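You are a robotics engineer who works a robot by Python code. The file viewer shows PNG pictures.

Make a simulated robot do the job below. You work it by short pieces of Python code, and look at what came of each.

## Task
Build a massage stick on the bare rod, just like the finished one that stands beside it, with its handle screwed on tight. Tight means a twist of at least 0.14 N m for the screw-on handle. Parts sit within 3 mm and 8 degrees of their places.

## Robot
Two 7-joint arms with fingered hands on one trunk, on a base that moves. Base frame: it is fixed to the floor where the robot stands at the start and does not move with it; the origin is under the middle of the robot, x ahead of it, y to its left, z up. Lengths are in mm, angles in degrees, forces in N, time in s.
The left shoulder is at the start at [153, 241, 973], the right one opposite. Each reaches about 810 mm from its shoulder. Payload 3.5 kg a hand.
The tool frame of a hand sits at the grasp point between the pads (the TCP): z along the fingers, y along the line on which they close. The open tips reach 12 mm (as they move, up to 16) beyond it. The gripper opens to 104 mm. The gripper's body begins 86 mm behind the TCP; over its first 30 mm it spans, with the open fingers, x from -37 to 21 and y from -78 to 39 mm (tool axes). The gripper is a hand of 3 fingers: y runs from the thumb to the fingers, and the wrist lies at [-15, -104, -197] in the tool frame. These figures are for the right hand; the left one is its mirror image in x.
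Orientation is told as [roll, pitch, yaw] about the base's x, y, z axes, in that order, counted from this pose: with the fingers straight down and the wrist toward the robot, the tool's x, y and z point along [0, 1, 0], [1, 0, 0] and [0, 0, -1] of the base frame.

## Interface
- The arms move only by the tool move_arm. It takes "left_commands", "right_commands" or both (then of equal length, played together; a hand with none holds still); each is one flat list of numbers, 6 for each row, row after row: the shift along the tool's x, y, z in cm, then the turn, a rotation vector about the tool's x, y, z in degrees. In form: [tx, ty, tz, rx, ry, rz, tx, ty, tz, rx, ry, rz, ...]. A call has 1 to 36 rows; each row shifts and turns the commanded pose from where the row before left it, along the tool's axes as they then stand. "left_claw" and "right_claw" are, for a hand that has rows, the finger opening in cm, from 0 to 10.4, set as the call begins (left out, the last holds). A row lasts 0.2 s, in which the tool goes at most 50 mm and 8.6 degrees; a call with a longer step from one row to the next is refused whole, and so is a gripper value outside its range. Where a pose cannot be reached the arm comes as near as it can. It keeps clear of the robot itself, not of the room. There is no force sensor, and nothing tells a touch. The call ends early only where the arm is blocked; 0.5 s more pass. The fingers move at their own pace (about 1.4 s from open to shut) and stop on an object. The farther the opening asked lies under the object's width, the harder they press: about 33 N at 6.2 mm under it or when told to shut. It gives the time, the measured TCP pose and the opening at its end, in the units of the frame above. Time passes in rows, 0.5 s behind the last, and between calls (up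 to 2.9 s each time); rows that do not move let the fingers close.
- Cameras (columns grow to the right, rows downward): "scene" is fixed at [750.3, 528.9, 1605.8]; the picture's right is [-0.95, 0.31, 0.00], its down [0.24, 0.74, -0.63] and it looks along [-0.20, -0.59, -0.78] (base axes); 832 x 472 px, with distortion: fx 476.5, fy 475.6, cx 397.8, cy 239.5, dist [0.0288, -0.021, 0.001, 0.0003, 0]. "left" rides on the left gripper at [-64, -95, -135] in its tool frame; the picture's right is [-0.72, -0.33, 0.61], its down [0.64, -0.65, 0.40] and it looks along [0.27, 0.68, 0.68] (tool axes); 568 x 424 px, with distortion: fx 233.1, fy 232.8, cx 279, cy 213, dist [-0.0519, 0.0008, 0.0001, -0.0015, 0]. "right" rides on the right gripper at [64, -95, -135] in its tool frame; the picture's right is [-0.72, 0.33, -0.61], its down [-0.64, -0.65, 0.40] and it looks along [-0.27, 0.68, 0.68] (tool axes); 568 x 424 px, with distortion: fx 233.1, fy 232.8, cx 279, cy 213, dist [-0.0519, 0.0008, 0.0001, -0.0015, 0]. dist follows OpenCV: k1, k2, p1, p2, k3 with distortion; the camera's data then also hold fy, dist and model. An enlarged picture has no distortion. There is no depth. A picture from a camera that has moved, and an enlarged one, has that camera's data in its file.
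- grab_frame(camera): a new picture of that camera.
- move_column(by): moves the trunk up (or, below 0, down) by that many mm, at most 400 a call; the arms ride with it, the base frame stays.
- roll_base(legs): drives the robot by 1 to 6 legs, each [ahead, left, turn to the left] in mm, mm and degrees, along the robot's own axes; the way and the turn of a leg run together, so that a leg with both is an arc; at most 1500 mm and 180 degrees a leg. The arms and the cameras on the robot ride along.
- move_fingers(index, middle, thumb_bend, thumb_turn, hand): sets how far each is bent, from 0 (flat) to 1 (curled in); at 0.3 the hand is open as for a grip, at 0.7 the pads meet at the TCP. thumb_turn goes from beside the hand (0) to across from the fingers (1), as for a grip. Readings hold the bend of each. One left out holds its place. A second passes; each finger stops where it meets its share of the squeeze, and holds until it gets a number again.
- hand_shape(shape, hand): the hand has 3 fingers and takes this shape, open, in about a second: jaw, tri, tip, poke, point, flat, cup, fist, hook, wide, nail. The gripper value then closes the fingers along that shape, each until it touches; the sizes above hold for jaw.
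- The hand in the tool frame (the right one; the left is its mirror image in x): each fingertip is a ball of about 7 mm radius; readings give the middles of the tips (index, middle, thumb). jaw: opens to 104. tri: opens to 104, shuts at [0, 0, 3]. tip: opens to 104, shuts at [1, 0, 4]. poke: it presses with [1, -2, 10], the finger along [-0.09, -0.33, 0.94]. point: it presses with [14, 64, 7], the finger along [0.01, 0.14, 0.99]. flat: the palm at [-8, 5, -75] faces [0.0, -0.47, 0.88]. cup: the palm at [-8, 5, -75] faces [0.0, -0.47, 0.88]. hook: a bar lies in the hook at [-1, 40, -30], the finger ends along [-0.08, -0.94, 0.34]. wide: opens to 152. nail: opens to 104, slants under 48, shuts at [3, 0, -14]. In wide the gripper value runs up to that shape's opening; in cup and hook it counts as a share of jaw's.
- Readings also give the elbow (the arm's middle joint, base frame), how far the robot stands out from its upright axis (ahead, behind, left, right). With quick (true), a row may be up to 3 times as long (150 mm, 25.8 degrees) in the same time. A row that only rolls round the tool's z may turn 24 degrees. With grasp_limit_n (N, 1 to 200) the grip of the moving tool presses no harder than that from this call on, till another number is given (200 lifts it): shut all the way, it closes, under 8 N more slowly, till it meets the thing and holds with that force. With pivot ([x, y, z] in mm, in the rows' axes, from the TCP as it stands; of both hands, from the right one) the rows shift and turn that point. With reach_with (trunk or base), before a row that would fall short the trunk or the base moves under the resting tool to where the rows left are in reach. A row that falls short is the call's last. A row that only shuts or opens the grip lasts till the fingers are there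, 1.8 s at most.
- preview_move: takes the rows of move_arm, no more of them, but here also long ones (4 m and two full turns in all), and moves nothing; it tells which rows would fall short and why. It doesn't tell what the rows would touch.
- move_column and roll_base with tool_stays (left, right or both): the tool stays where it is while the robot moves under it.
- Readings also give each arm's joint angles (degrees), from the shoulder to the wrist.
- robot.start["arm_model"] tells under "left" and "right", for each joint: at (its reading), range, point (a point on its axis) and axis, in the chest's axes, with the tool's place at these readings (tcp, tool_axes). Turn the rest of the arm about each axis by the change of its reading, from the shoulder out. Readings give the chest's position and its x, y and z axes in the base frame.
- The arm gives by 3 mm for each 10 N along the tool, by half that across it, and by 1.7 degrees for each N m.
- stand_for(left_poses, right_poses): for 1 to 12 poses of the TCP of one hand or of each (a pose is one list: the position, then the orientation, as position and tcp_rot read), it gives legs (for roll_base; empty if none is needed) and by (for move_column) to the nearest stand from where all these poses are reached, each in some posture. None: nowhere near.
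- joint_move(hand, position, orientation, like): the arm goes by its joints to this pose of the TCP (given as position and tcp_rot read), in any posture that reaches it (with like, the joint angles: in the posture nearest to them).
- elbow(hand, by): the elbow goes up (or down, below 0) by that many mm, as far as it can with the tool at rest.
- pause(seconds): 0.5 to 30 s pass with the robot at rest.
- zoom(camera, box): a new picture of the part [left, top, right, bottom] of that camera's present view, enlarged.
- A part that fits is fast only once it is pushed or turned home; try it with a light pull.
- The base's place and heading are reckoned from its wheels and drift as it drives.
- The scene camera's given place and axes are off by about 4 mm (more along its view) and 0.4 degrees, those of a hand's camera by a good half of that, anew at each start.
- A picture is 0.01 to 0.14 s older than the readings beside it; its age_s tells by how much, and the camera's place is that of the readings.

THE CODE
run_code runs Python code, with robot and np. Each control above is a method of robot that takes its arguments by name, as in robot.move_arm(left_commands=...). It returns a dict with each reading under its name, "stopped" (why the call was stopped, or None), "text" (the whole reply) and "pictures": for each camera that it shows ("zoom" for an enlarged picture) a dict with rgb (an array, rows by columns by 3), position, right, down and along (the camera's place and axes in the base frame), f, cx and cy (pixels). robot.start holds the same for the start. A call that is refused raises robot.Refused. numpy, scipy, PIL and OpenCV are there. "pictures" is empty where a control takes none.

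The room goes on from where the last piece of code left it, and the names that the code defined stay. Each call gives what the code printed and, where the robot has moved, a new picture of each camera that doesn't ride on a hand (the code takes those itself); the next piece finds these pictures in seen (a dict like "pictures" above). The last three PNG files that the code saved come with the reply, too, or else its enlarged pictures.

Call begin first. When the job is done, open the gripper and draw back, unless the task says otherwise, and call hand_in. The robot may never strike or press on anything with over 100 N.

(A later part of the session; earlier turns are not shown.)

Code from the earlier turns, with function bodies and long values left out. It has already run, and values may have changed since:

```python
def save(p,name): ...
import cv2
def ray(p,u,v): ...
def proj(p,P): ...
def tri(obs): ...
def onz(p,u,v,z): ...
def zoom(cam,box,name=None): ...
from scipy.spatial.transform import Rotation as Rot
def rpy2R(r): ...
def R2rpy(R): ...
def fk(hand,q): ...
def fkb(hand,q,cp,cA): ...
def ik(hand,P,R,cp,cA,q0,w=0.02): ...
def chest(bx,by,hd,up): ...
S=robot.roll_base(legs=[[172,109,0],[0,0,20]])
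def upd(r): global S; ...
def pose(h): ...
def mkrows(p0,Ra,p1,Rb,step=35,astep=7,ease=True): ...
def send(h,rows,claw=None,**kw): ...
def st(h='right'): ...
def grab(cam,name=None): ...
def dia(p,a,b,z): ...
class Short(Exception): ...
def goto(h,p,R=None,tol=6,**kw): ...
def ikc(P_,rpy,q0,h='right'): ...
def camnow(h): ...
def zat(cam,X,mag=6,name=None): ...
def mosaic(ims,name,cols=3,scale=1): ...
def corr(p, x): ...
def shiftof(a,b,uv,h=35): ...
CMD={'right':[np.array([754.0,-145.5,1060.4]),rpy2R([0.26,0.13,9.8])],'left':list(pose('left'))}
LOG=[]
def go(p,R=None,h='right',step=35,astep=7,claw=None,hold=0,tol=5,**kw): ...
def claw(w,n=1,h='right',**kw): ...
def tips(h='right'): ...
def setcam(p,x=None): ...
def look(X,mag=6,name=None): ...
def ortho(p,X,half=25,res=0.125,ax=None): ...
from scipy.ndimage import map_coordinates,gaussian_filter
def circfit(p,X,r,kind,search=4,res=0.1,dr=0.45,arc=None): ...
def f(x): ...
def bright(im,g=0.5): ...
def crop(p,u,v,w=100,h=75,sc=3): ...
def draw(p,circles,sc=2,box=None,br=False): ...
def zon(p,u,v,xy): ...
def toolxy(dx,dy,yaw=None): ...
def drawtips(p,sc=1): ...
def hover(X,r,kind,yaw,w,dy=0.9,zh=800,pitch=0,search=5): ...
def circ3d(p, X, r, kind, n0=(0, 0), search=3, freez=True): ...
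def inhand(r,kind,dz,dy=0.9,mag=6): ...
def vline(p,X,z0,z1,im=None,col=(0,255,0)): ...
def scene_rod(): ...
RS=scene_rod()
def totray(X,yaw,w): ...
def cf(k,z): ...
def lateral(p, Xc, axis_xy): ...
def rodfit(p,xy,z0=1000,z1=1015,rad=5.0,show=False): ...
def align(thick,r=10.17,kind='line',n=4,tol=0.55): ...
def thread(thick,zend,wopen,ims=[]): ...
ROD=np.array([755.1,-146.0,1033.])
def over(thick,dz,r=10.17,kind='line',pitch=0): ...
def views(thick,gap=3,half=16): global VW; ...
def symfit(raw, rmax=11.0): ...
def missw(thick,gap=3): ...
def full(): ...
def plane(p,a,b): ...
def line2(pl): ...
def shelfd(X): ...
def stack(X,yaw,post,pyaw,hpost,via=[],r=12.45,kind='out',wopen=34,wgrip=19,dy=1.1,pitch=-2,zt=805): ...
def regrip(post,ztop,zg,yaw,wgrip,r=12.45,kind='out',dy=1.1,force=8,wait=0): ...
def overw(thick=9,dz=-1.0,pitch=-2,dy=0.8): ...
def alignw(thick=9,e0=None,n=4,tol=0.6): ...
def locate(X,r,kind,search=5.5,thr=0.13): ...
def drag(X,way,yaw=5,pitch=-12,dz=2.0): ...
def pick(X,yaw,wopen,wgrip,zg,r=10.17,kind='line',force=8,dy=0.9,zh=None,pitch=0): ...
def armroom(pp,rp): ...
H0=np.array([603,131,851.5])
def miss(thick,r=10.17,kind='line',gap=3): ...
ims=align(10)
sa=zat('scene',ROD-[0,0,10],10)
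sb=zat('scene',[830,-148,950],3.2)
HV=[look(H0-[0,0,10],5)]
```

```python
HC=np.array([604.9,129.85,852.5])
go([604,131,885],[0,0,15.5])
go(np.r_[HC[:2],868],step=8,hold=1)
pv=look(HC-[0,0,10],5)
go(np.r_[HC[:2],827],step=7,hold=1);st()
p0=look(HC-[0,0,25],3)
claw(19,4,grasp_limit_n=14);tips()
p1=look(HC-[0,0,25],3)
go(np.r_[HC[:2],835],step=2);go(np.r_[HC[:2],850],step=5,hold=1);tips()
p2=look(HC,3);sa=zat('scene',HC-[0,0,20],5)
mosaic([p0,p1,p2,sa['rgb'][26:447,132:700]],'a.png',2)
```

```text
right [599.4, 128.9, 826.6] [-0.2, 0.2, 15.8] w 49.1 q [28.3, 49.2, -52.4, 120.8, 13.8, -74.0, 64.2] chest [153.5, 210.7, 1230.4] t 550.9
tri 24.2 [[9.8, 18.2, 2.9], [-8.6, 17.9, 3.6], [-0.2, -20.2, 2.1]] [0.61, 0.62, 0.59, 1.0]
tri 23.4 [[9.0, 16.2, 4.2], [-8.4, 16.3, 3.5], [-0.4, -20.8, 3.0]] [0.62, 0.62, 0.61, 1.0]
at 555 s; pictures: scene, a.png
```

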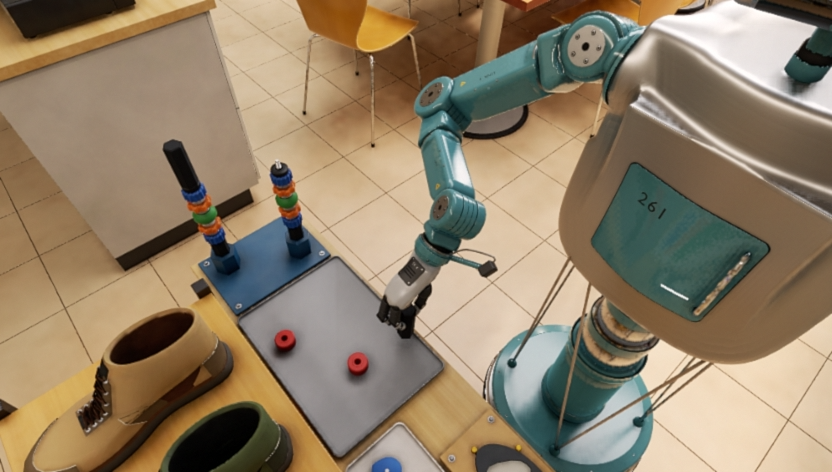

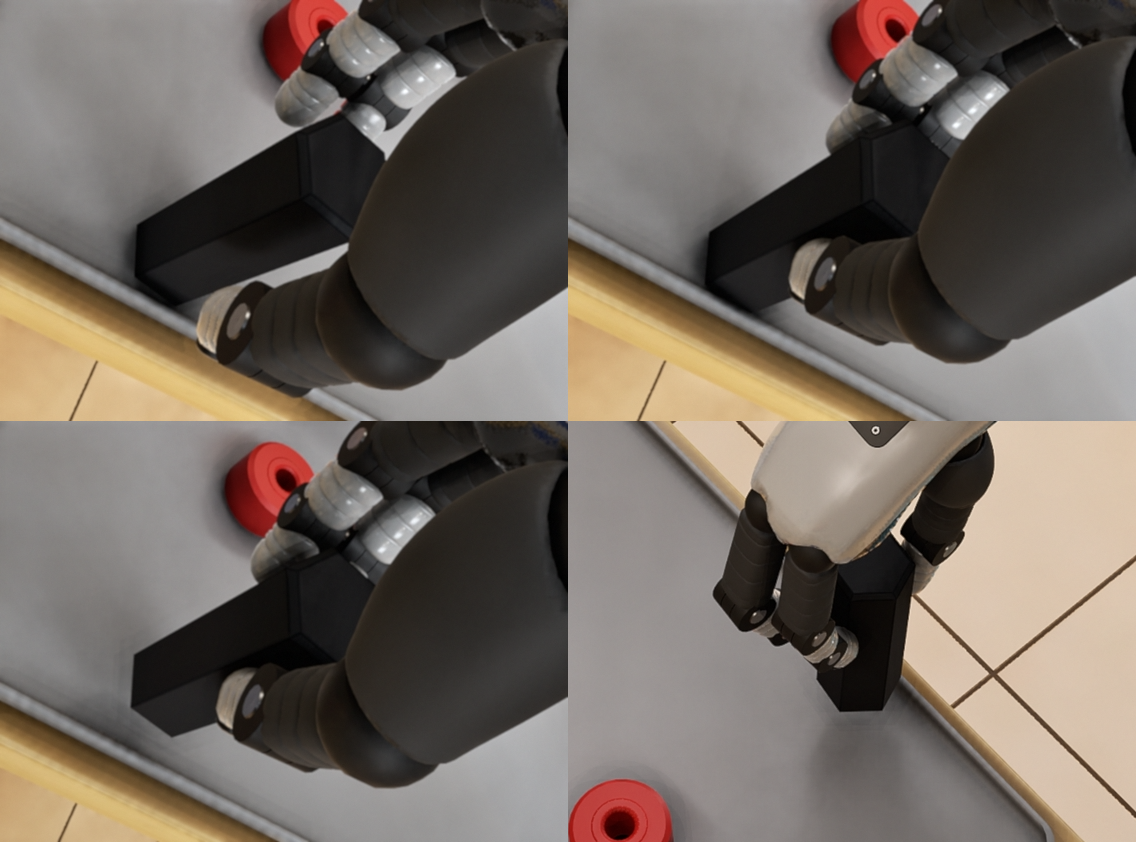

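```python
go(np.r_[HC[:2],900],step=12);go([680,100,1000],[0,0,20],step=25);go([700,-30,1130],step=25);go([757.5,-147,1130],step=20);go([757.5,-147,1114],step=8,hold=1);st();tips()
print(np.array(LOG)[-30:,3:].mean(0))
CMD['left']=list(pose('left'))
ql,e=ikc([590,70,1010],[0,-40,-25],S['left_joint angles'],'left');print(ql,e)
p0,Ra=CMD['left']
rows=mkrows(p0,Ra,np.array([520,300,1130.]),rpy2R([0,-25,0]))+mkrows(np.array([520,300,1130.]),rpy2R([0,-25,0]),np.array([590,70,1010.]),rpy2R([0,-40,-25]))
print(len(rows));print(robot.preview_move(left_commands=[float(x) for x in np.ravel(rows)])['text'])
```

```text
right [753.9, -145.7, 1114.6] [-0.2, 0.2, 20.0] w 23.9 q [53.0, 78.9, -22.2, 88.1, 79.4, -77.9, 1.7] chest [153.4, 210.5, 1230.7] t 562.8
tri 23.9 [[9.0, 17.7, 4.9], [-9.1, 17.8, 3.9], [0.1, -19.7, 2.5]] [0.62, 0.62, 0.6, 1.0]
[-4.05  0.53  0.09 -0.22  0.02  0.17]
[  80.86  -13.16 -104.     93.64   -5.64  -64.24   93.94] 0.031041285150129168
17
every row is in reach
left fingertips at the last pose, as now bent (base frame): [[630.0, 45.0, 1044.0], [639.0, 60.0, 1044.0], [551.0, 88.0, 970.0]]
at 563 s; pictures: scene
```

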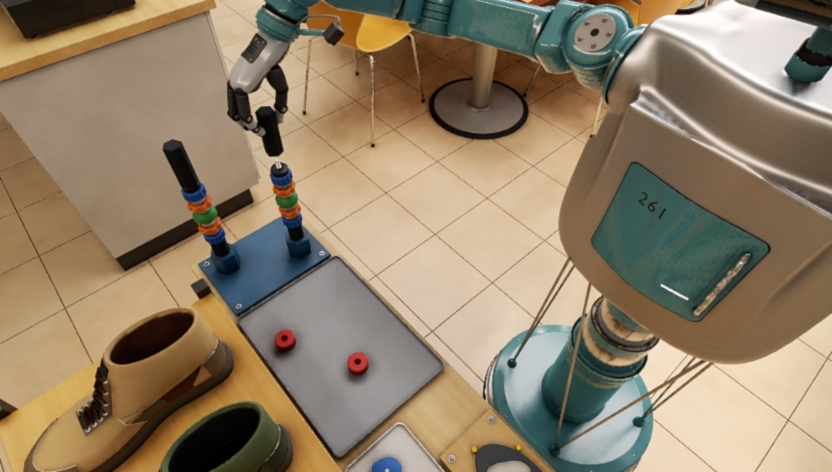

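```python
go([520,300,1130],[0,-25,0],h='left');go([590,90,975],[0,-40,-25],h='left',step=30,hold=2);st('left');st()
g=grab('left');print(g['position'])
def zl_(X,mag=6,name=None):
    g=camnow('left');u,v=proj(g,X)[0];w,h=568/mag,424/mag
    l=int(np.clip(u-w/2,0,568-w));t=int(np.clip(v-h/2,0,424-h))
    return zoom('left',[l,t,l+round(w),t+round(h)],name)
RL=np.array([751.5,-145.5,1033])
zz=zl_(RL+[0,0,20])
mosaic([g,zz],'a.png',2)
```

```text
left [589.7, 90.3, 974.0] [0.3, -39.9, -25.1] w 103.6 q [68.2, -8.0, -99.4, 93.4, -14.7, -60.3, 85.7] chest [153.3, 210.7, 1230.9] t 567.6
right [753.8, -145.2, 1115.0] [-0.2, 0.2, 20.0] w 22.2 q [53.0, 78.9, -22.2, 88.1, 79.4, -77.9, 1.7] chest [153.3, 210.7, 1230.9] t 567.6
[ 417.2   98.3 1016.6]
at 568 s; pictures: scene, a.png
```

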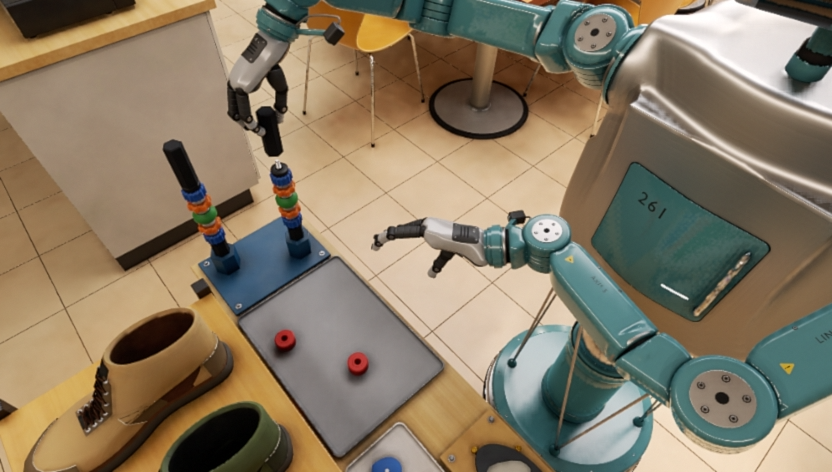

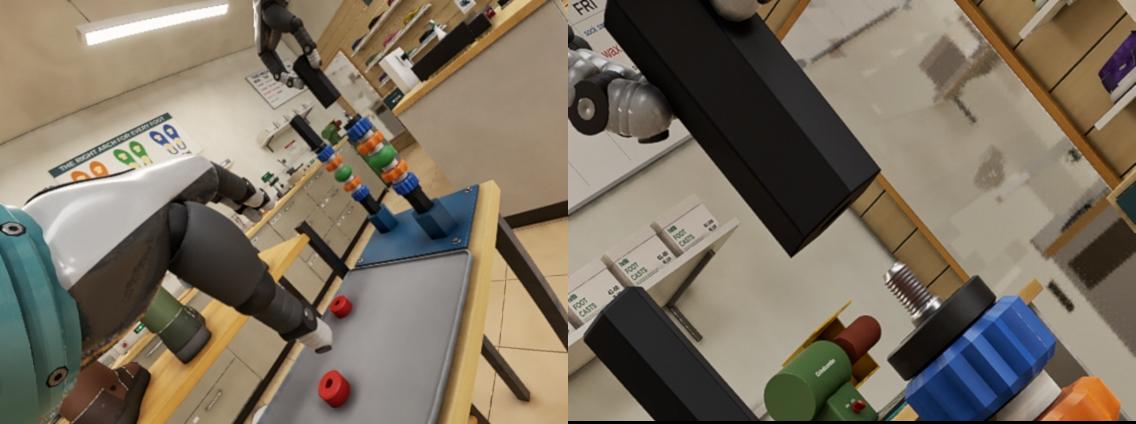

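```python
def side(p,xy,z0,z1,half=24,res=0.1):
    o=np.array(p['position']);d=(np.array(xy[:2])-o[:2]);d/=np.linalg.norm(d);n=np.array([d[1],-d[0]])
    ss=np.arange(-half,half,res);zs=np.arange(z1,z0,-res)
    G=np.zeros((len(zs),len(ss),3));G[...,:2]=np.array(xy[:2])+ss[None,:,None]*n;G[...,2]=zs[:,None]
    uv=proj(p,G.reshape(-1,3)).reshape(len(zs),len(ss),2).astype(np.float32)
    return cv2.remap(p['rgb'],uv[...,0],uv[...,1],cv2.INTER_CUBIC),ss,zs,n
def edges(im,ss,zs,za,zb,lo=12.5,hi=17.5,c=0):
    # dark body: outer edges left and right
    g=np.log(im.astype(float).mean(2)+25);m=(zs>=za)&(zs<=zb)
    gr=np.median(gaussian_filter(g,(1,1.5),order=(0,1))[m],0)
    L=(ss>c-hi-4)&(ss<c-lo+4);Rr=(ss>c+lo-4)&(ss<c+hi+4)
    a=ss[L][np.argmin(gr[L])];b=ss[Rr][np.argmax(gr[Rr])]
    return round((a+b)/2,2),round(b-a,2)
pl=zl_(RL+[0,0,22]);psn=zat('scene',RS+[0,0,20],7)
out=[]
for p_,xy in ((pl,RL),(psn,[753.02,-143.58])):
    im,ss,zs,n=side(p_,xy,1000,1100);print(n)
    for za in range(1050,1095,10): print(za,edges(im,ss,zs,za,za+5))
    print('ring',edges(im,ss,zs,1010,1016))
    im=im.copy();im[::6,240]=(0,255,0);im[::100,::6]=(0,255,0);out.append(im)
mosaic(out,'a.png',2)
```

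```text
[-0.59 -0.81]
1050 (np.float64(2.05), np.float64(22.9))
1060 (np.float64(-1.55), np.float64(31.7))
1070 (np.float64(-1.2), np.float64(31.8))
1080 (np.float64(-0.85), np.float64(31.7))
1090 (np.float64(-0.5), np.float64(31.8))
ring (np.float64(-0.65), np.float64(31.5))
[-1. -0.]
1050 (np.float64(1.45), np.float64(26.5))
1060 (np.float64(-0.55), np.float64(31.1))
1070 (np.float64(-0.25), np.float64(31.1))
1080 (np.float64(0.1), np.float64(31.2))
1090 (np.float64(0.3), np.float64(31.4))
ring (np.float64(-0.6), np.float64(32.8))
at 568 s; pictures: a.png
```

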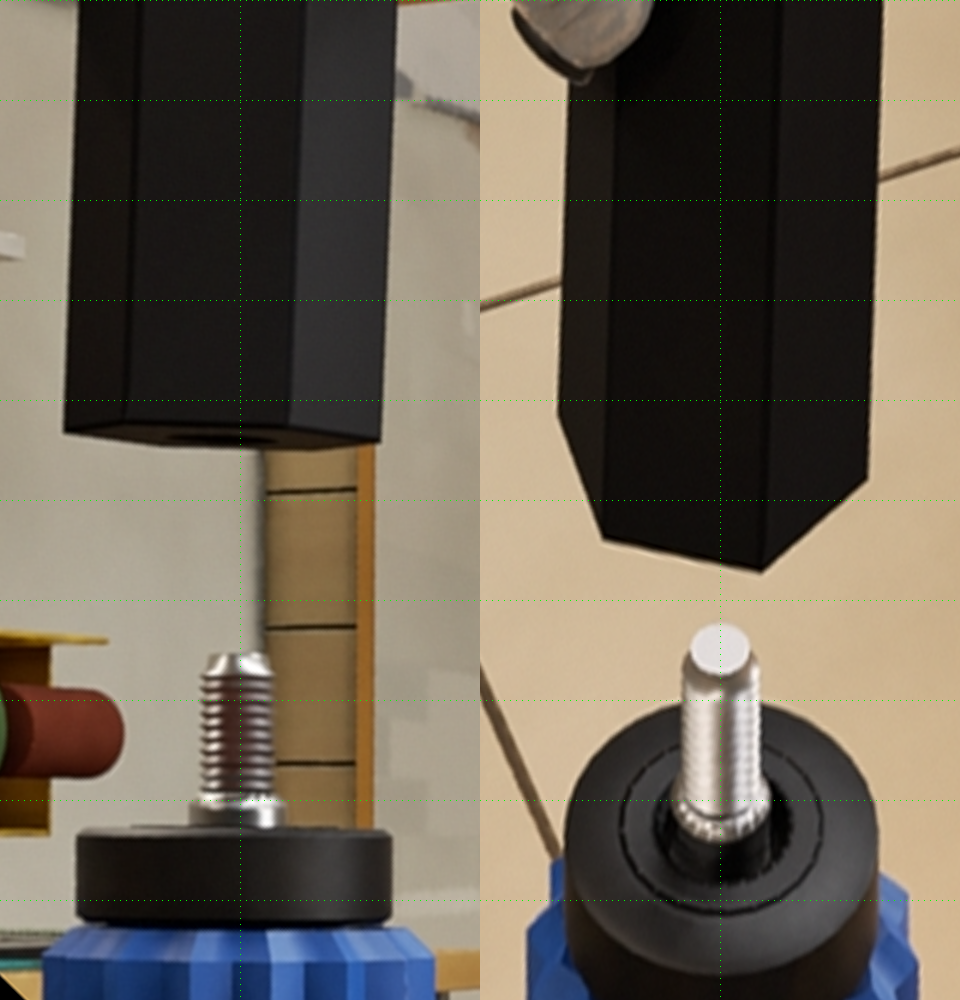

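```python
RLxy=RL[:2]+np.array([-0.59,-0.81])*(-0.25);RSxy=np.array([753.02-0.1,-143.58])
def hmeas(show=True,zb=None):
    pl=zl_(RL+[0,0,15]);psn=zat('scene',RS+[0,0,15],7);res=[];out=[]
    # bottom height from the left view
    im,ss,zs,n=side(pl,RLxy,1000,1090)
    g=im.astype(float).mean(2)
    col=np.minimum(g[:,(ss>-11)&(ss<-7)].mean(1),255);dark=col<55
    i=np.argmax(~dark&(zs<1075));zb_=zs[i] if zb is None else zb
    for p_,xy,dz in ((pl,RLxy,0),(psn,RSxy,0)):
        im,ss,zs,n=side(p_,xy,1000,1090)
        zz_=np.arange(zb_+6,zb_+34,4.);E=np.array([edges(im,ss,zs,z-2,z+2) for z in zz_])
        ok=np.abs(E[:,1]-np.median(E[:,1]))<0.5
        k=np.polyfit(zz_[ok]-zb_,E[ok,0],1);res.append((n,k[1],k[0],np.median(E[:,1]),ok.sum()))
        im=im.copy();im[::6,240]=(0,255,0);out.append(im)
    N=np.array([r[0] for r in res]);e=np.linalg.solve(N,[r[1] for r in res]);v=np.linalg.solve(N,[r[2] for r in res])
    print('bottom z',round(zb_,1),'off',e,'lean deg',np.degrees(v),[(round(r[3],1),int(r[4])) for r in res])
    return e,v,zb_,out
def rotabout(piv,rv,dp=(0,0,0)):
    t,R=CMD['right'];Q=Rot.from_rotvec(rv).as_matrix();return piv+Q@(t-piv)+np.array(dp),Q@R
def hfix(e,v,zb,dz=0):
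    t,R=CMD['right'];piv=t-[0,0,60]
    p_,R_=rotabout(piv,np.array([v[1],-v[0],0]),np.r_[-e,dz]);go(p_,R_,step=5,hold=1)
e,v,zb,out=hmeas();hfix(e,v,zb)
def spinrows(axis,deg,dz=0,per=8):
    n=int(np.ceil(abs(deg)/per));cur,Rc=CMD['right'];t0,R0_=cur.copy(),Rc.copy();rows=[]
    for i in range(1,n+1):
        Q=Rot.from_euler('z',deg*i/n,degrees=True).as_matrix();p_=np.r_[axis,t0[2]]+Q@(t0-np.r_[axis,t0[2]])+[0,0,dz*i/n];R_=Q@R0_
        rows+=mkrows(cur,Rc,p_,R_,50,25);cur,Rc=p_,R_
    return rows,[cur,Rc]
def spin(axis,deg,dz=0,per=8,**kw):
    rows,end=spinrows(axis,deg,dz,per);r=send('right',rows,**kw);CMD['right']=end
    pm,Rm=pose('right');er=np.degrees(Rot.from_matrix(Rm@end[1].T).as_rotvec())
    if r.get('stopped') or np.linalg.norm(pm-end[0])>9 or np.linalg.norm(er)>4: print(r['text']);raise Short('spin')
    return r
AX=CMD['right'][0][:2].copy()
spin(AX,65);st()
rows,_=spinrows(AX,-205);print(robot.preview_move(right_commands=[float(x) for x in np.ravel(rows)])['text'])
e,v,zb,out=hmeas();mosaic(out,'a.png',2,0.7)
```

```text
bottom z 1055.7 off [0.87 1.44] lean deg [-1.89 -1.41] [(np.float64(31.7), 7), (np.float64(31.1), 7)]
right [754.5, -145.0, 1114.9] [-0.4, 2.4, 85.3] w 23.7 q [86.5, 55.5, -31.3, 38.7, 81.3, -112.6, -80.9] chest [153.4, 210.7, 1230.9] t 570.6
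every row is in reach
right fingertips at the last pose, as now bent (base frame): [[754.0, -165.0, 1109.0], [738.0, -156.0, 1109.0], [764.0, -127.0, 1112.0]]
bottom z 1054.6 off [ 1.7  -1.84] lean deg [0.23 1.04] [(np.float64(31.7), 7), (np.float64(31.2), 7)]
at 571 s; pictures: scene, a.png
```

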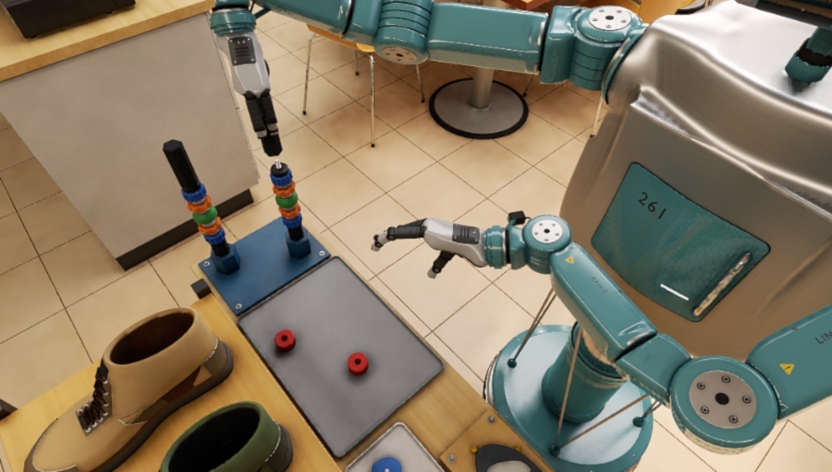

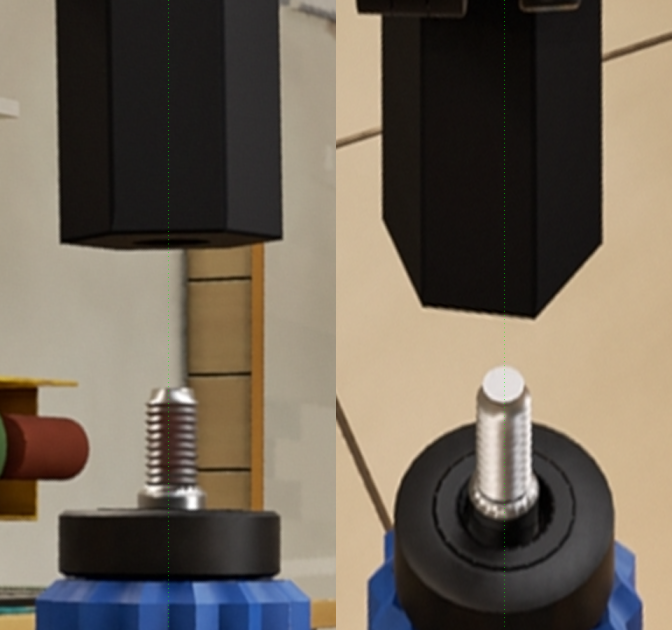

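```python
def leftref():
    pl=zl_(RL+[0,0,10])
    im,ss,zs,n=side(pl,RLxy,1000,1090)
    c,w=edges(im,ss,zs,1010.5,1015)
    g=np.log(im.astype(float).mean(2)+25)
    # black ring / blue roller boundary gives the height reference
    b=im[...,2].astype(float)-im[...,0];col=gaussian_filter(b[:,(ss>c-8)&(ss<c+8)].mean(1),1.5,order=1);m=(zs>1003)&(zs<1012)
    zr=zs[m][np.argmax(col[m])]
    q=dict(pl);q['position']=np.array(pl['position'])-np.r_[n*(c+0.4),zr-1007.3]
    return q,c,zr
def hmeas(zb=None,verbose=True):
    pl,c,zr=leftref();psn=zat('scene',RS+[0,0,12],7);res=[];out=[]
    im,ss,zs,n=side(pl,RLxy,1000,1090)
    g=im.astype(float).mean(2)
    col=gaussian_filter(np.log(g[:,(ss>-12)&(ss<-8)].mean(1)+25),1,order=1);m=(zs>1017.8)&(zs<1062)
    zb_=zs[m][np.argmax(col[m])] if zb is None else zb
    for p_,xy in ((pl,RLxy),(psn,RSxy)):
        im,ss,zs,n=side(p_,xy,1000,1090)
        zz_=np.arange(zb_+6,zb_+34,4.);E=np.array([edges(im,ss,zs,z-2,z+2) for z in zz_])
        ok=np.abs(E[:,1]-np.median(E[:,1]))<0.5
        k=np.polyfit(zz_[ok]-zb_,E[ok,0],1);res.append((n,k[1],k[0],np.median(E[:,1]),ok.sum()))
        im=im.copy();im[::6,240]=(0,255,0);out.append(im)
    N=np.array([r[0] for r in res]);e=np.linalg.solve(N,[r[1] for r in res]);v=np.linalg.solve(N,[r[2] for r in res])
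    if verbose: print('bottom z',round(zb_,1),'off',e,'lean deg',np.degrees(v),[(float(round(r[3],1)),int(r[4])) for r in res],'ref',c,round(zr,1))
    return e,v,zb_,out
D=[];yaw=85
e,v,zb,out=hmeas();D.append((yaw,e,v,zb))
for i in range(4):
    spin(AX,-50);yaw-=50;upd(robot.pause(seconds=0.5));e,v,zb,o2=hmeas();D.append((yaw,e,v,zb));st()
mosaic(out+o2,'a.png',4,0.7)
for j,nm in ((1,'off'),(2,'lean')):
    z_=np.array([d[j][0]+1j*d[j][1] for d in D]);A=np.c_[np.ones(5),np.exp(1j*np.radians([d[0] for d in D]))]
    k=np.linalg.lstsq(A,z_,rcond=None)[0];sc_=1 if j==1 else 57.3;print(nm,k*sc_,(z_-A@k)*sc_)
    globals()['K_'+nm]=k
```

```text
bottom z 1054.9 off [ 1.68 -1.16] lean deg [0.2  0.99] [(31.7, 7), (31.3, 7)] ref 0.05 1007.1
bottom z 1054.8 off [ 0.1  -1.94] lean deg [0.38 1.75] [(31.4, 7), (31.5, 7)] ref -0.35 1007.0
right [754.3, -144.6, 1114.8] [-0.7, 2.5, 35.5] w 23.3 q [58.2, 72.7, -21.2, 78.8, 82.7, -85.7, -19.0] chest [152.5, 211.4, 1233.5] t 573.0
bottom z 1054.8 off [-1.94  0.24] lean deg [1.66 0.56] [(30.4, 7), (31.1, 7)] ref -0.25 1006.9
right [754.4, -144.5, 1115.1] [-0.8, 2.2, -14.7] w 23.0 q [57.7, 72.7, -25.2, 95.3, 55.1, -93.4, 40.8] chest [152.5, 211.4, 1233.5] t 575.3
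bottom z 1054.8 off [-1.86  2.77] lean deg [ 1.85 -1.54] [(28.6, 7), (30.1, 7)] ref -0.15 1007.0
right [754.8, -145.6, 1115.0] [-0.6, 2.3, -64.7] w 23.2 q [87.5, 65.0, -60.8, 86.7, 47.1, -115.5, 88.5] chest [153.0, 211.2, 1229.5] t 577.6
bottom z 1053.8 off [1.   5.32] lean deg [ 0.52 -2.76] [(29.4, 7), (27.8, 7)] ref -0.25 1006.9
right [756.2, -145.0, 1113.1] [-0.6, 2.3, -114.7] w 23.2 q [120.2, 47.8, -119.4, 55.1, 84.5, -115.2, 131.4] chest [154.1, 212.0, 1230.7] t 580.4
off [ 0.99+1.43j -2.73-1.75j] [-0.81+0.29j  0.34-0.37j  0.16-0.21j -0.12-0.39j  0.43+0.68j]
lean [0.25-0.46j 1.51+1.09j] [ 0.91-0.15j -0.48+0.45j -0.33+0.35j -0.03-0.18j -0.08-0.47j]
at 580 s; pictures: scene, a.png
```

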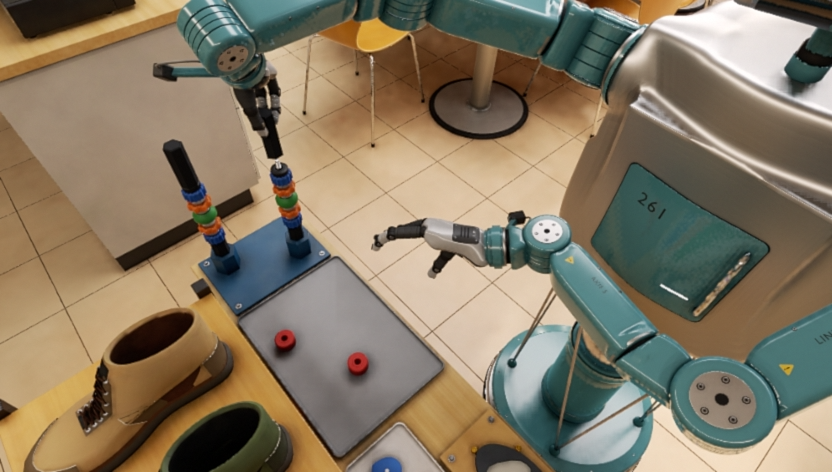

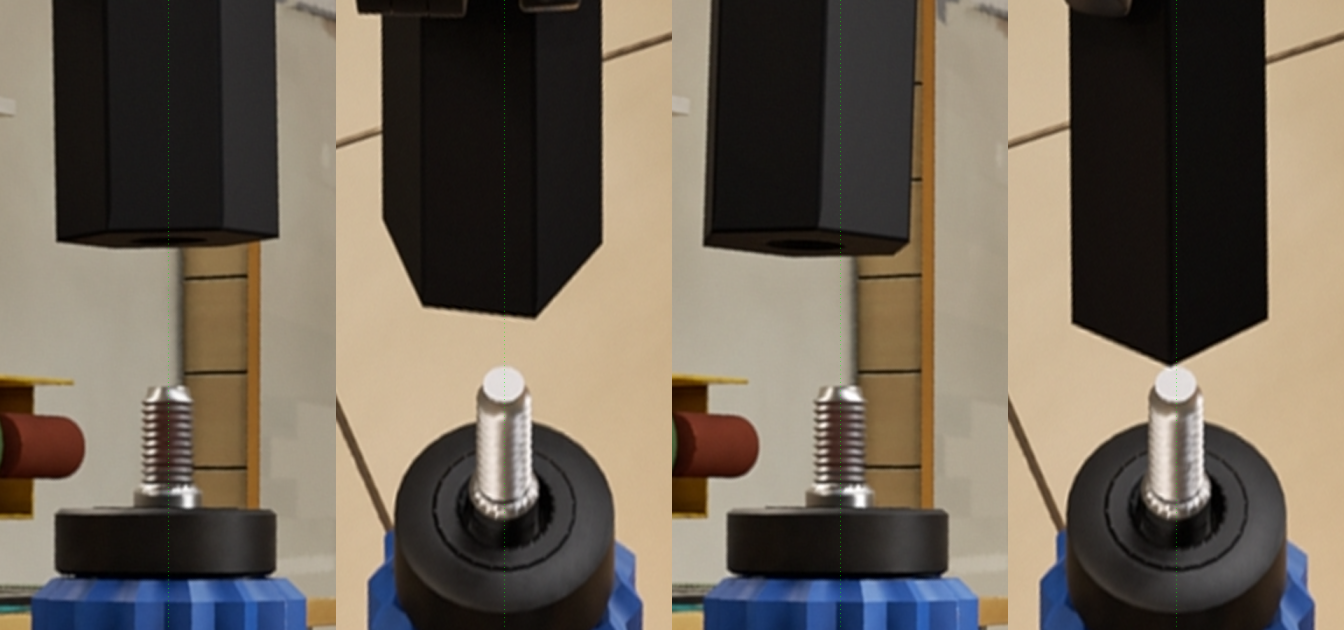

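```python
def applyK(yaw):
    global AX
    ph=np.exp(1j*np.radians(yaw));o=K_off[0]+K_off[1]*ph;l=K_lean[1]*ph
    hfix(np.array([o.real,o.imag]),np.array([l.real,l.imag]),0)
    AX=AX-np.array([K_off[0].real,K_off[0].imag])
def dry(y0,n,stepdeg):
    global K_off,K_lean,D
    D=[];yaw=y0
    e,v,zb,out=hmeas();D.append((yaw,e,v,zb))
    for i in range(n):
        spin(AX,stepdeg);yaw+=stepdeg;upd(robot.pause(seconds=0.5));e,v,zb,o2=hmeas();D.append((yaw,e,v,zb))
    for j,nm in ((1,'off'),(2,'lean')):
        z_=np.array([d[j][0]+1j*d[j][1] for d in D]);A=np.c_[np.ones(len(D)),np.exp(1j*np.radians([d[0] for d in D]))]
        k=np.linalg.lstsq(A,z_,rcond=None)[0];sc_=1 if j==1 else 57.3;print(nm,k*sc_,(z_-A@k)*sc_)
        globals()['K_'+nm]=k
    return out+o2
applyK(-115);st()
spin(AX,200);st()
ims=dry(85,4,-50);st();print(AX,CMD['right'][0])
```

```text
right [754.4, -148.2, 1114.8] [0.3, 0.6, -114.5] w 23.2 q [120.4, 47.9, -119.9, 56.3, 83.3, -115.6, 132.4] chest [154.1, 212.0, 1230.7] t 581.0
right [754.8, -144.5, 1113.2] [0.5, 0.9, 85.3] w 23.0 q [116.6, 60.4, -112.2, 36.2, 135.5, -95.7, -87.6] chest [152.3, 210.0, 1232.1] t 586.5
bottom z 1053.2 off [2.4 1.1] lean deg [0. 0.] [(31.6, 7), (31.0, 7)] ref 0.2 1007.2
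bottom z 1053.7 off [ 1.53 -0.38] lean deg [0.31 0.47] [(31.7, 7), (31.5, 7)] ref -0.15 1006.9
bottom z 1053.6 off [-0.04 -0.35] lean deg [0.87 0.32] [(30.8, 7), (31.3, 7)] ref -0.15 1007.0
bottom z 1053.3 off [-0.6   1.28] lean deg [ 1.18 -0.67] [(29.1, 7), (30.3, 7)] ref -0.35 1007.0
bottom z 1053.4 off [1.06 1.65] lean deg [-0.94 -1.12] [(28.8, 7), (27.7, 7)] ref -0.25 1007.0
off [ 1.19+1.07j -0.53-1.23j] [ 0.02+0.67j  0.07-0.14j -0.4 -0.36j -0.45+0.25j  0.76-0.42j]
lean [-0.03-0.25j  0.75+0.32j] [ 0.29-0.52j -0.09+0.03j  0.09+0.44j  0.6 +0.11j -0.89-0.06j]
right [755.1, -146.0, 1113.0] [0.6, 0.6, -114.5] w 23.0 q [121.4, 47.6, -121.9, 56.9, 84.6, -114.8, 132.9] chest [154.5, 211.5, 1230.1] t 596.1
[ 757.61 -148.39] [ 757.67 -149.69 1113.92]
at 596 s; pictures: scene, 847_zoom.png, 850_zoom.png, 851_zoom.png
```

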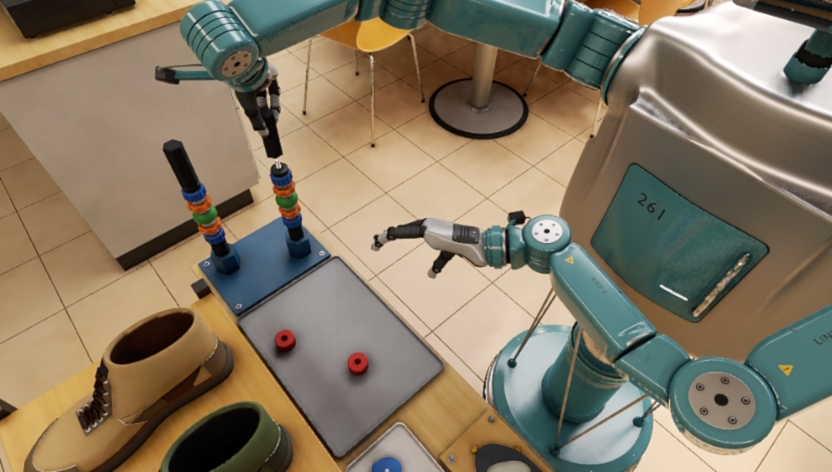

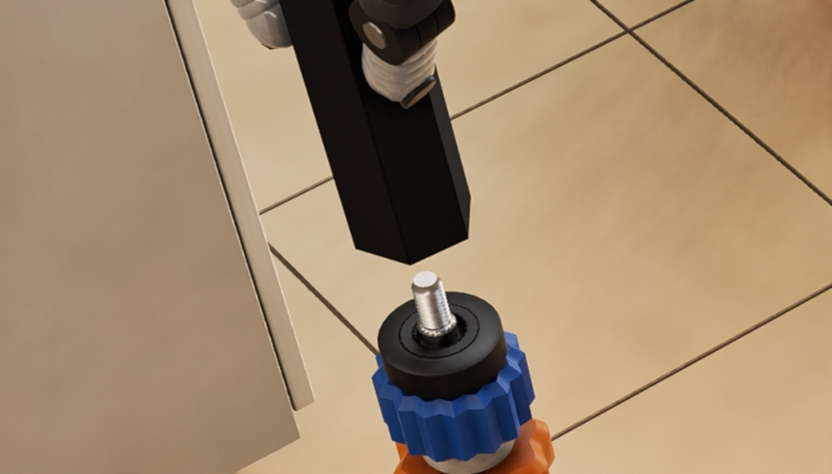

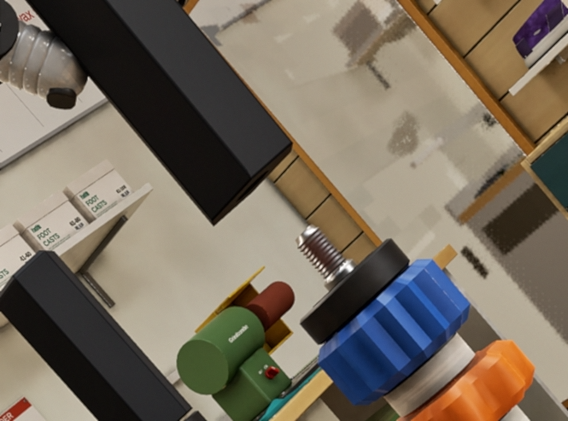

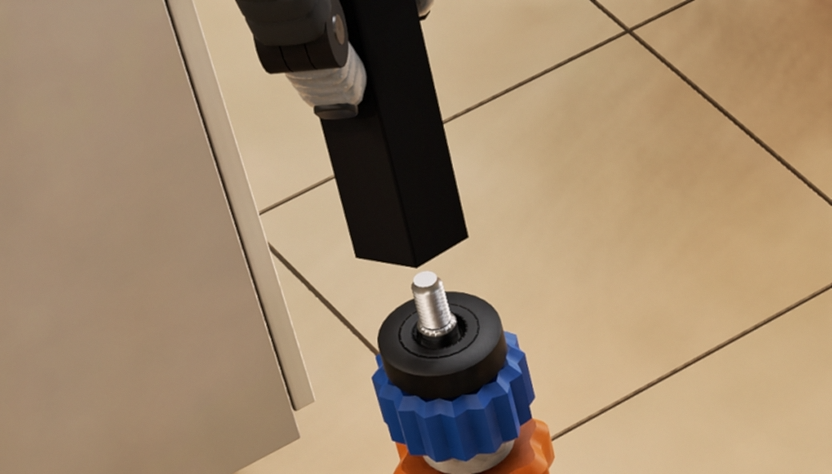

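```python
applyK(-115)
spin(AX,195);YW=80
go(CMD['right'][0]-[0,0,16],step=5,hold=1)
for i in range(4):
    e,v,zb,out=hmeas()
    if np.linalg.norm(e)<0.5: break
    go(CMD['right'][0]-np.r_[e*0.9,0],hold=1);AX=AX-e*0.9
st();print(AX,CMD['right'][0]);mosaic(out,'a.png',2,0.7)
```

```text
bottom z 1038.0 off [ 0.92 -0.61] lean deg [ 0.08 -0.34] [(31.1, 7), (29.9, 7)] ref -0.25 1006.9
bottom z 1037.8 off [0.19 0.22] lean deg [ 0.13 -0.44] [(31.1, 7), (29.9, 7)] ref -0.25 1007.0
right [751.5, -144.3, 1098.9] [0.7, 0.0, 80.2] w 22.3 q [118.4, 65.0, -114.8, 44.2, 136.4, -89.3, -82.2] chest [153.0, 211.5, 1228.9] t 604.7
[ 755.59 -148.9 ] [ 754.28 -147.76 1097.91]
at 605 s; pictures: scene, a.png
```

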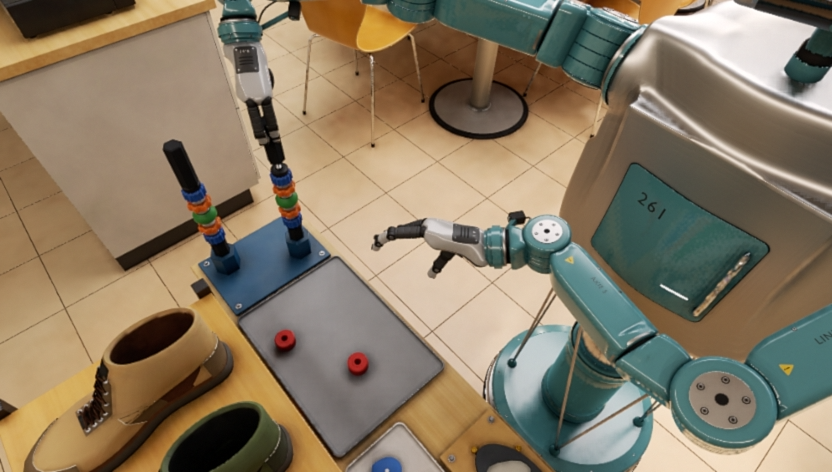

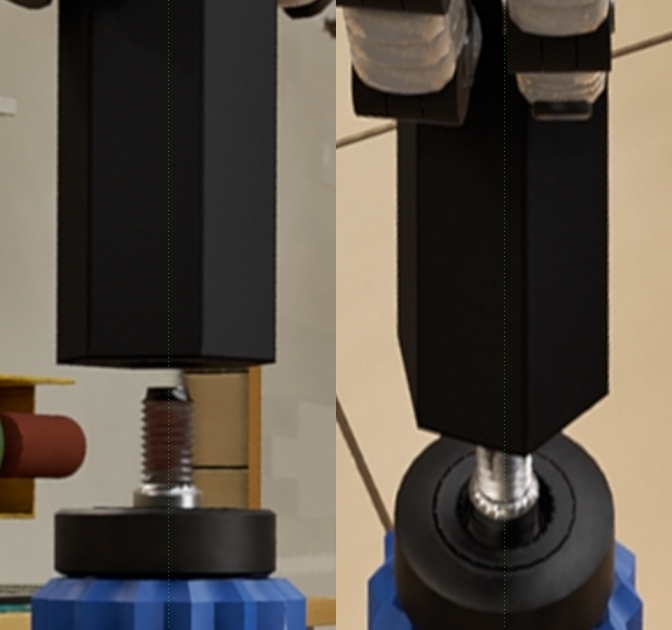

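```python
z0=CMD['right'][0][2];zb0=zb
for i in range(12):
    go(CMD['right'][0]-[0,0,1.5],hold=1)
    e,v,zb,out=hmeas();lag=zb-(zb0+CMD['right'][0][2]-z0);print('   cmd z',round(CMD['right'][0][2],1),'lag',round(lag,1))
    if lag>1.3: break
mosaic(out,'a.png',2,0.7);tips()
```

```text
bottom z 1037.3 off [ 0.1  -0.38] lean deg [ 0.13 -0.44] [(31.1, 7), (29.9, 7)] ref -0.25 1006.9
   cmd z 1096.4 lag 1.0
bottom z 1036.0 off [ 0.1  -0.35] lean deg [ 0.13 -0.44] [(31.1, 7), (29.9, 7)] ref -0.25 1006.9
   cmd z 1094.9 lag 1.2
bottom z 1034.1 off [-0.75 -0.19] lean deg [ 0.13 -0.44] [(31.2, 7), (30.0, 7)] ref -0.4 1006.9
   cmd z 1093.4 lag 0.8
bottom z 1032.8 off [-0.28  0.03] lean deg [ 0.15 -0.37] [(31.2, 7), (29.9, 7)] ref -0.25 1007.0
   cmd z 1091.9 lag 1.0
bottom z 1031.4 off [-0.78 -0.16] lean deg [0.54 0.11] [(31.1, 7), (29.7, 7)] ref -0.25 1007.0
   cmd z 1090.4 lag 1.1
bottom z 1030.6 off [-0.78 -0.18] lean deg [0.54 0.15] [(31.1, 7), (29.7, 7)] ref -0.25 1007.0
   cmd z 1088.9 lag 1.8
tri 22.6 [[8.9, 16.2, 3.9], [-8.9, 17.0, 4.0], [-0.1, -19.3, 3.0]] [0.63, 0.62, 0.61, 1.0]
at 608 s; pictures: scene, a.png
```

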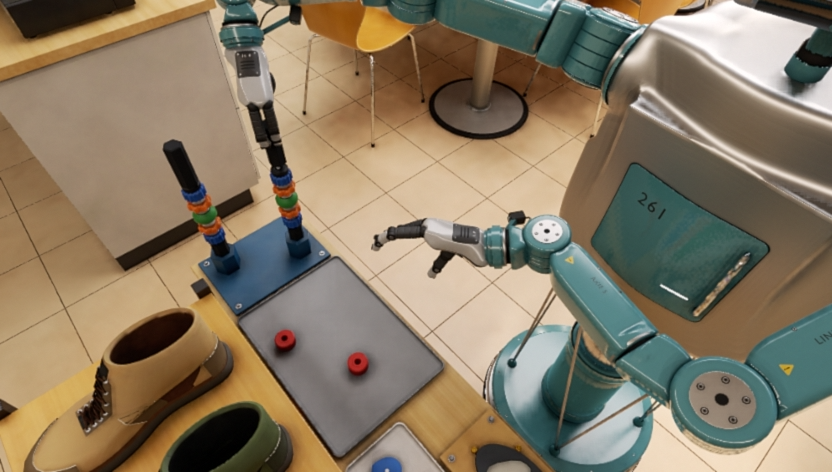

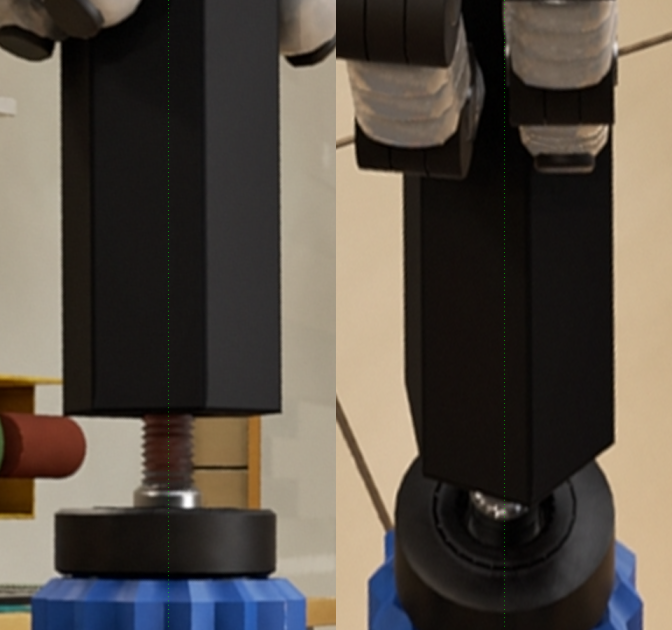

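```python
for i in range(8):
    go(CMD['right'][0]-[0,0,1.2],hold=1)
    e,v,zb,out=hmeas();lag=zb-(zb0+CMD['right'][0][2]-z0);print('   cmd z',round(CMD['right'][0][2],1),'lag',round(lag,1))
    if lag>2.8: break
mosaic(out,'a.png',2,0.7);tips()
```

```text
bottom z 1028.6 off [-1.25  0.27] lean deg [0.28 0.05] [(31.1, 7), (29.8, 7)] ref -0.25 1006.9
   cmd z 1087.7 lag 1.0
bottom z 1027.5 off [-0.7   0.02] lean deg [-0.13  0.41] [(31.1, 7), (29.9, 7)] ref -0.15 1007.0
   cmd z 1086.5 lag 1.1
bottom z 1026.1 off [-0.5   0.18] lean deg [ 0.   -0.29] [(31.1, 7), (29.8, 7)] ref -0.4 1006.9
   cmd z 1085.3 lag 0.9
bottom z 1026.0 off [-0.2  -0.04] lean deg [-0. -0.] [(31.1, 7), (29.8, 7)] ref -0.95 1006.9
   cmd z 1084.1 lag 2.0
bottom z 1026.0 off [-0.09 -0.15] lean deg [-0.05  0.2 ] [(31.1, 7), (29.8, 7)] ref -1.25 1007.0
   cmd z 1082.9 lag 3.2
tri 22.6 [[8.9, 16.2, 3.9], [-9.3, 16.5, 2.7], [-1.1, -19.3, 1.9]] [0.63, 0.62, 0.61, 1.0]
at 612 s; pictures: scene, a.png
```

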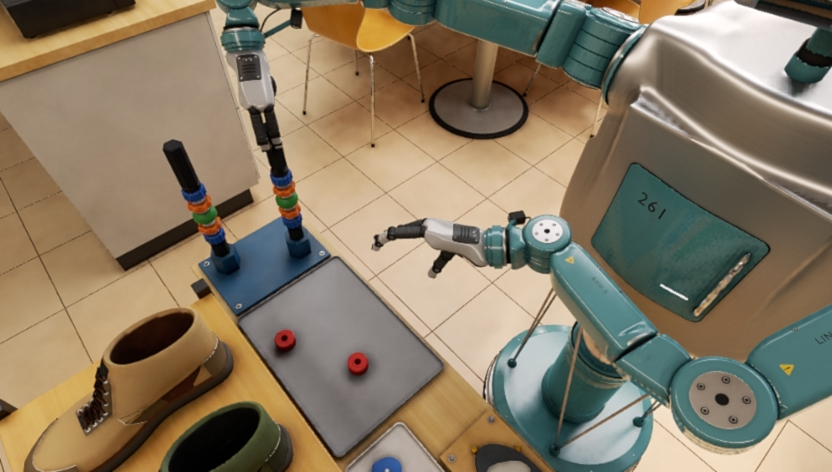

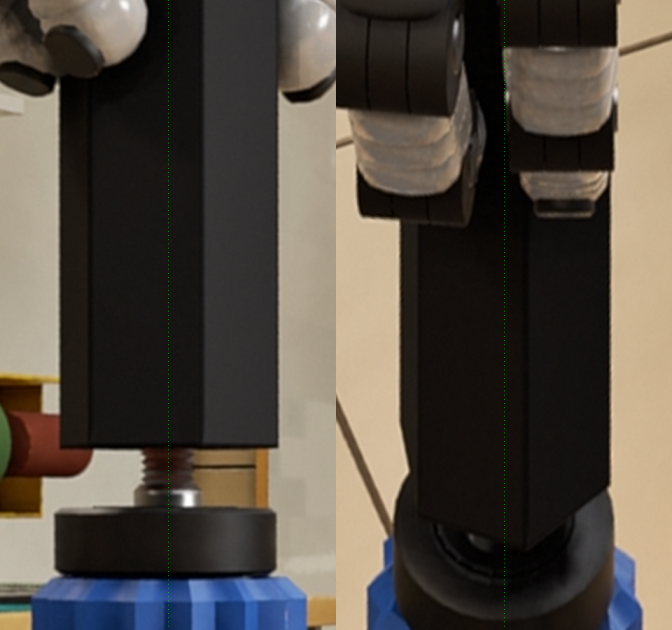

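```python
for i in range(3):
    spin(AX,-60,dz=-0.15,per=6);YW-=60
    e,v,zb,out=hmeas();st()
mosaic(out,'a.png',2,0.7);tips()
```

```text
bottom z 1025.7 off [ 0.46 -0.52] lean deg [ 0.28 -0.21] [(31.3, 7), (30.2, 7)] ref -0.75 1007.0
right [754.2, -144.5, 1084.5] [0.8, -0.1, 20.2] w 22.3 q [126.7, 85.8, -114.1, 89.1, 91.2, -59.4, 2.6] chest [152.9, 211.6, 1235.4] t 614.0
bottom z 1025.6 off [-0.48  0.07] lean deg [-0.15 -0.08] [(30.9, 7), (29.7, 7)] ref 0.05 1006.8
right [755.6, -145.1, 1084.4] [0.4, -0.2, -40.0] w 23.1 q [123.3, 76.0, -114.3, 98.0, 60.0, -85.0, 81.6] chest [153.1, 211.2, 1238.0] t 616.5
bottom z 1025.6 off [-1.01  0.57] lean deg [-0.36 -0.02] [(31.3, 7), (30.1, 7)] ref 0.95 1006.5
right [754.8, -147.2, 1084.5] [1.1, -0.4, -99.8] w 22.8 q [115.3, 54.7, -114.0, 70.3, 73.9, -110.3, 128.0] chest [152.2, 212.8, 1238.7] t 619.0
tri 22.8 [[8.9, 16.2, 3.9], [-8.4, 17.0, 2.9], [0.3, -18.8, 1.7]] [0.64, 0.63, 0.61, 1.0]
at 619 s; pictures: scene, a.png
```

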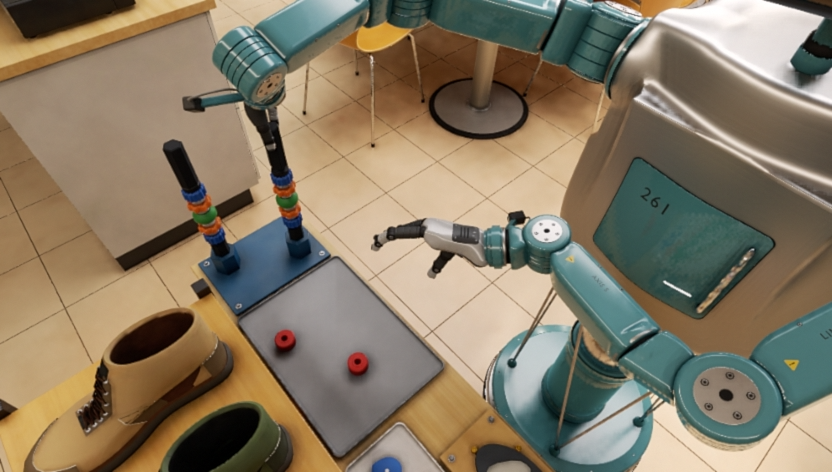

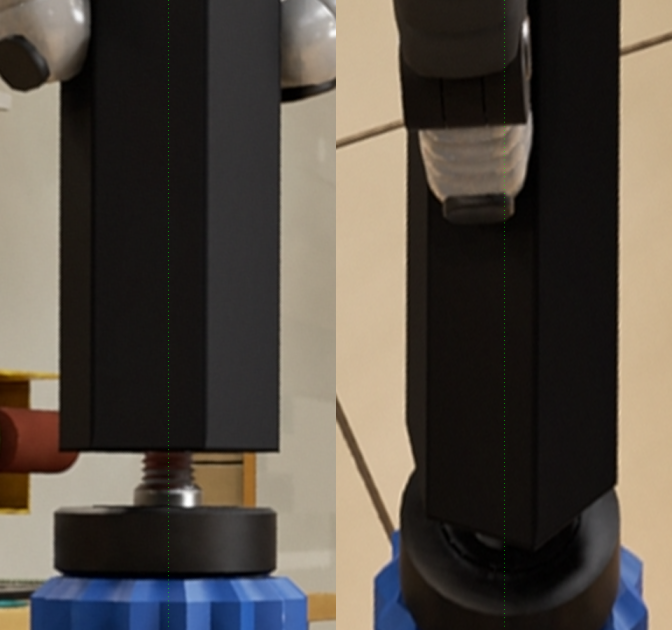

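```python
ZG=1084.0
def back(zg):
    claw(46,1)
    e,v,zb,out=hmeas()
    spin(AX,180,dz=zg-CMD['right'][0][2],per=8.4)
    return zb,out
def stroke(zg,force=12,dz=-1.3):
    claw(19,2,grasp_limit_n=force);w=S['right_width']
    spin(AX,-180,dz=dz,per=7)
    print('  widths',w,S['right_width'],S['right_fingertips'],S['right_tcp_rot'])
zb,o1=back(ZG);e,v,zb,o1=hmeas();st()
stroke(ZG)
zb,o2=back(ZG-0.7);st()
mosaic(o1+o2,'a.png',4,0.7)
```

```text
bottom z 1025.3 off [ 0.1  -0.42] lean deg [ 0.   -0.19] [(31.1, 7), (29.8, 7)] ref -0.15 1007.0
bottom z 1025.4 off [ 0.1  -0.42] lean deg [ 0.   -0.25] [(31.1, 7), (29.8, 6)] ref -0.1 1006.6
right [751.4, -146.1, 1085.1] [0.8, -0.2, 80.6] w 46.4 q [110.9, 65.3, -107.3, 43.4, 133.9, -88.6, -83.3] chest [151.1, 210.9, 1239.9] t 625.1
  widths 23.9 24.0 [[8.0, 18.3, 4.2], [-10.0, 19.0, 2.5], [1.0, -18.2, 2.9]] [0.7, 0.0, -99.7]
bottom z 1024.7 off [ 0.04 -0.43] lean deg [-0.08 -0.1 ] [(30.7, 7), (29.2, 7)] ref -0.25 1007.0
right [752.2, -145.9, 1085.6] [0.9, 0.0, 80.4] w 46.2 q [110.0, 65.2, -106.5, 43.3, 133.4, -88.4, -83.2] chest [151.0, 209.9, 1241.3] t 638.3
at 638 s; pictures: scene, a.png
```

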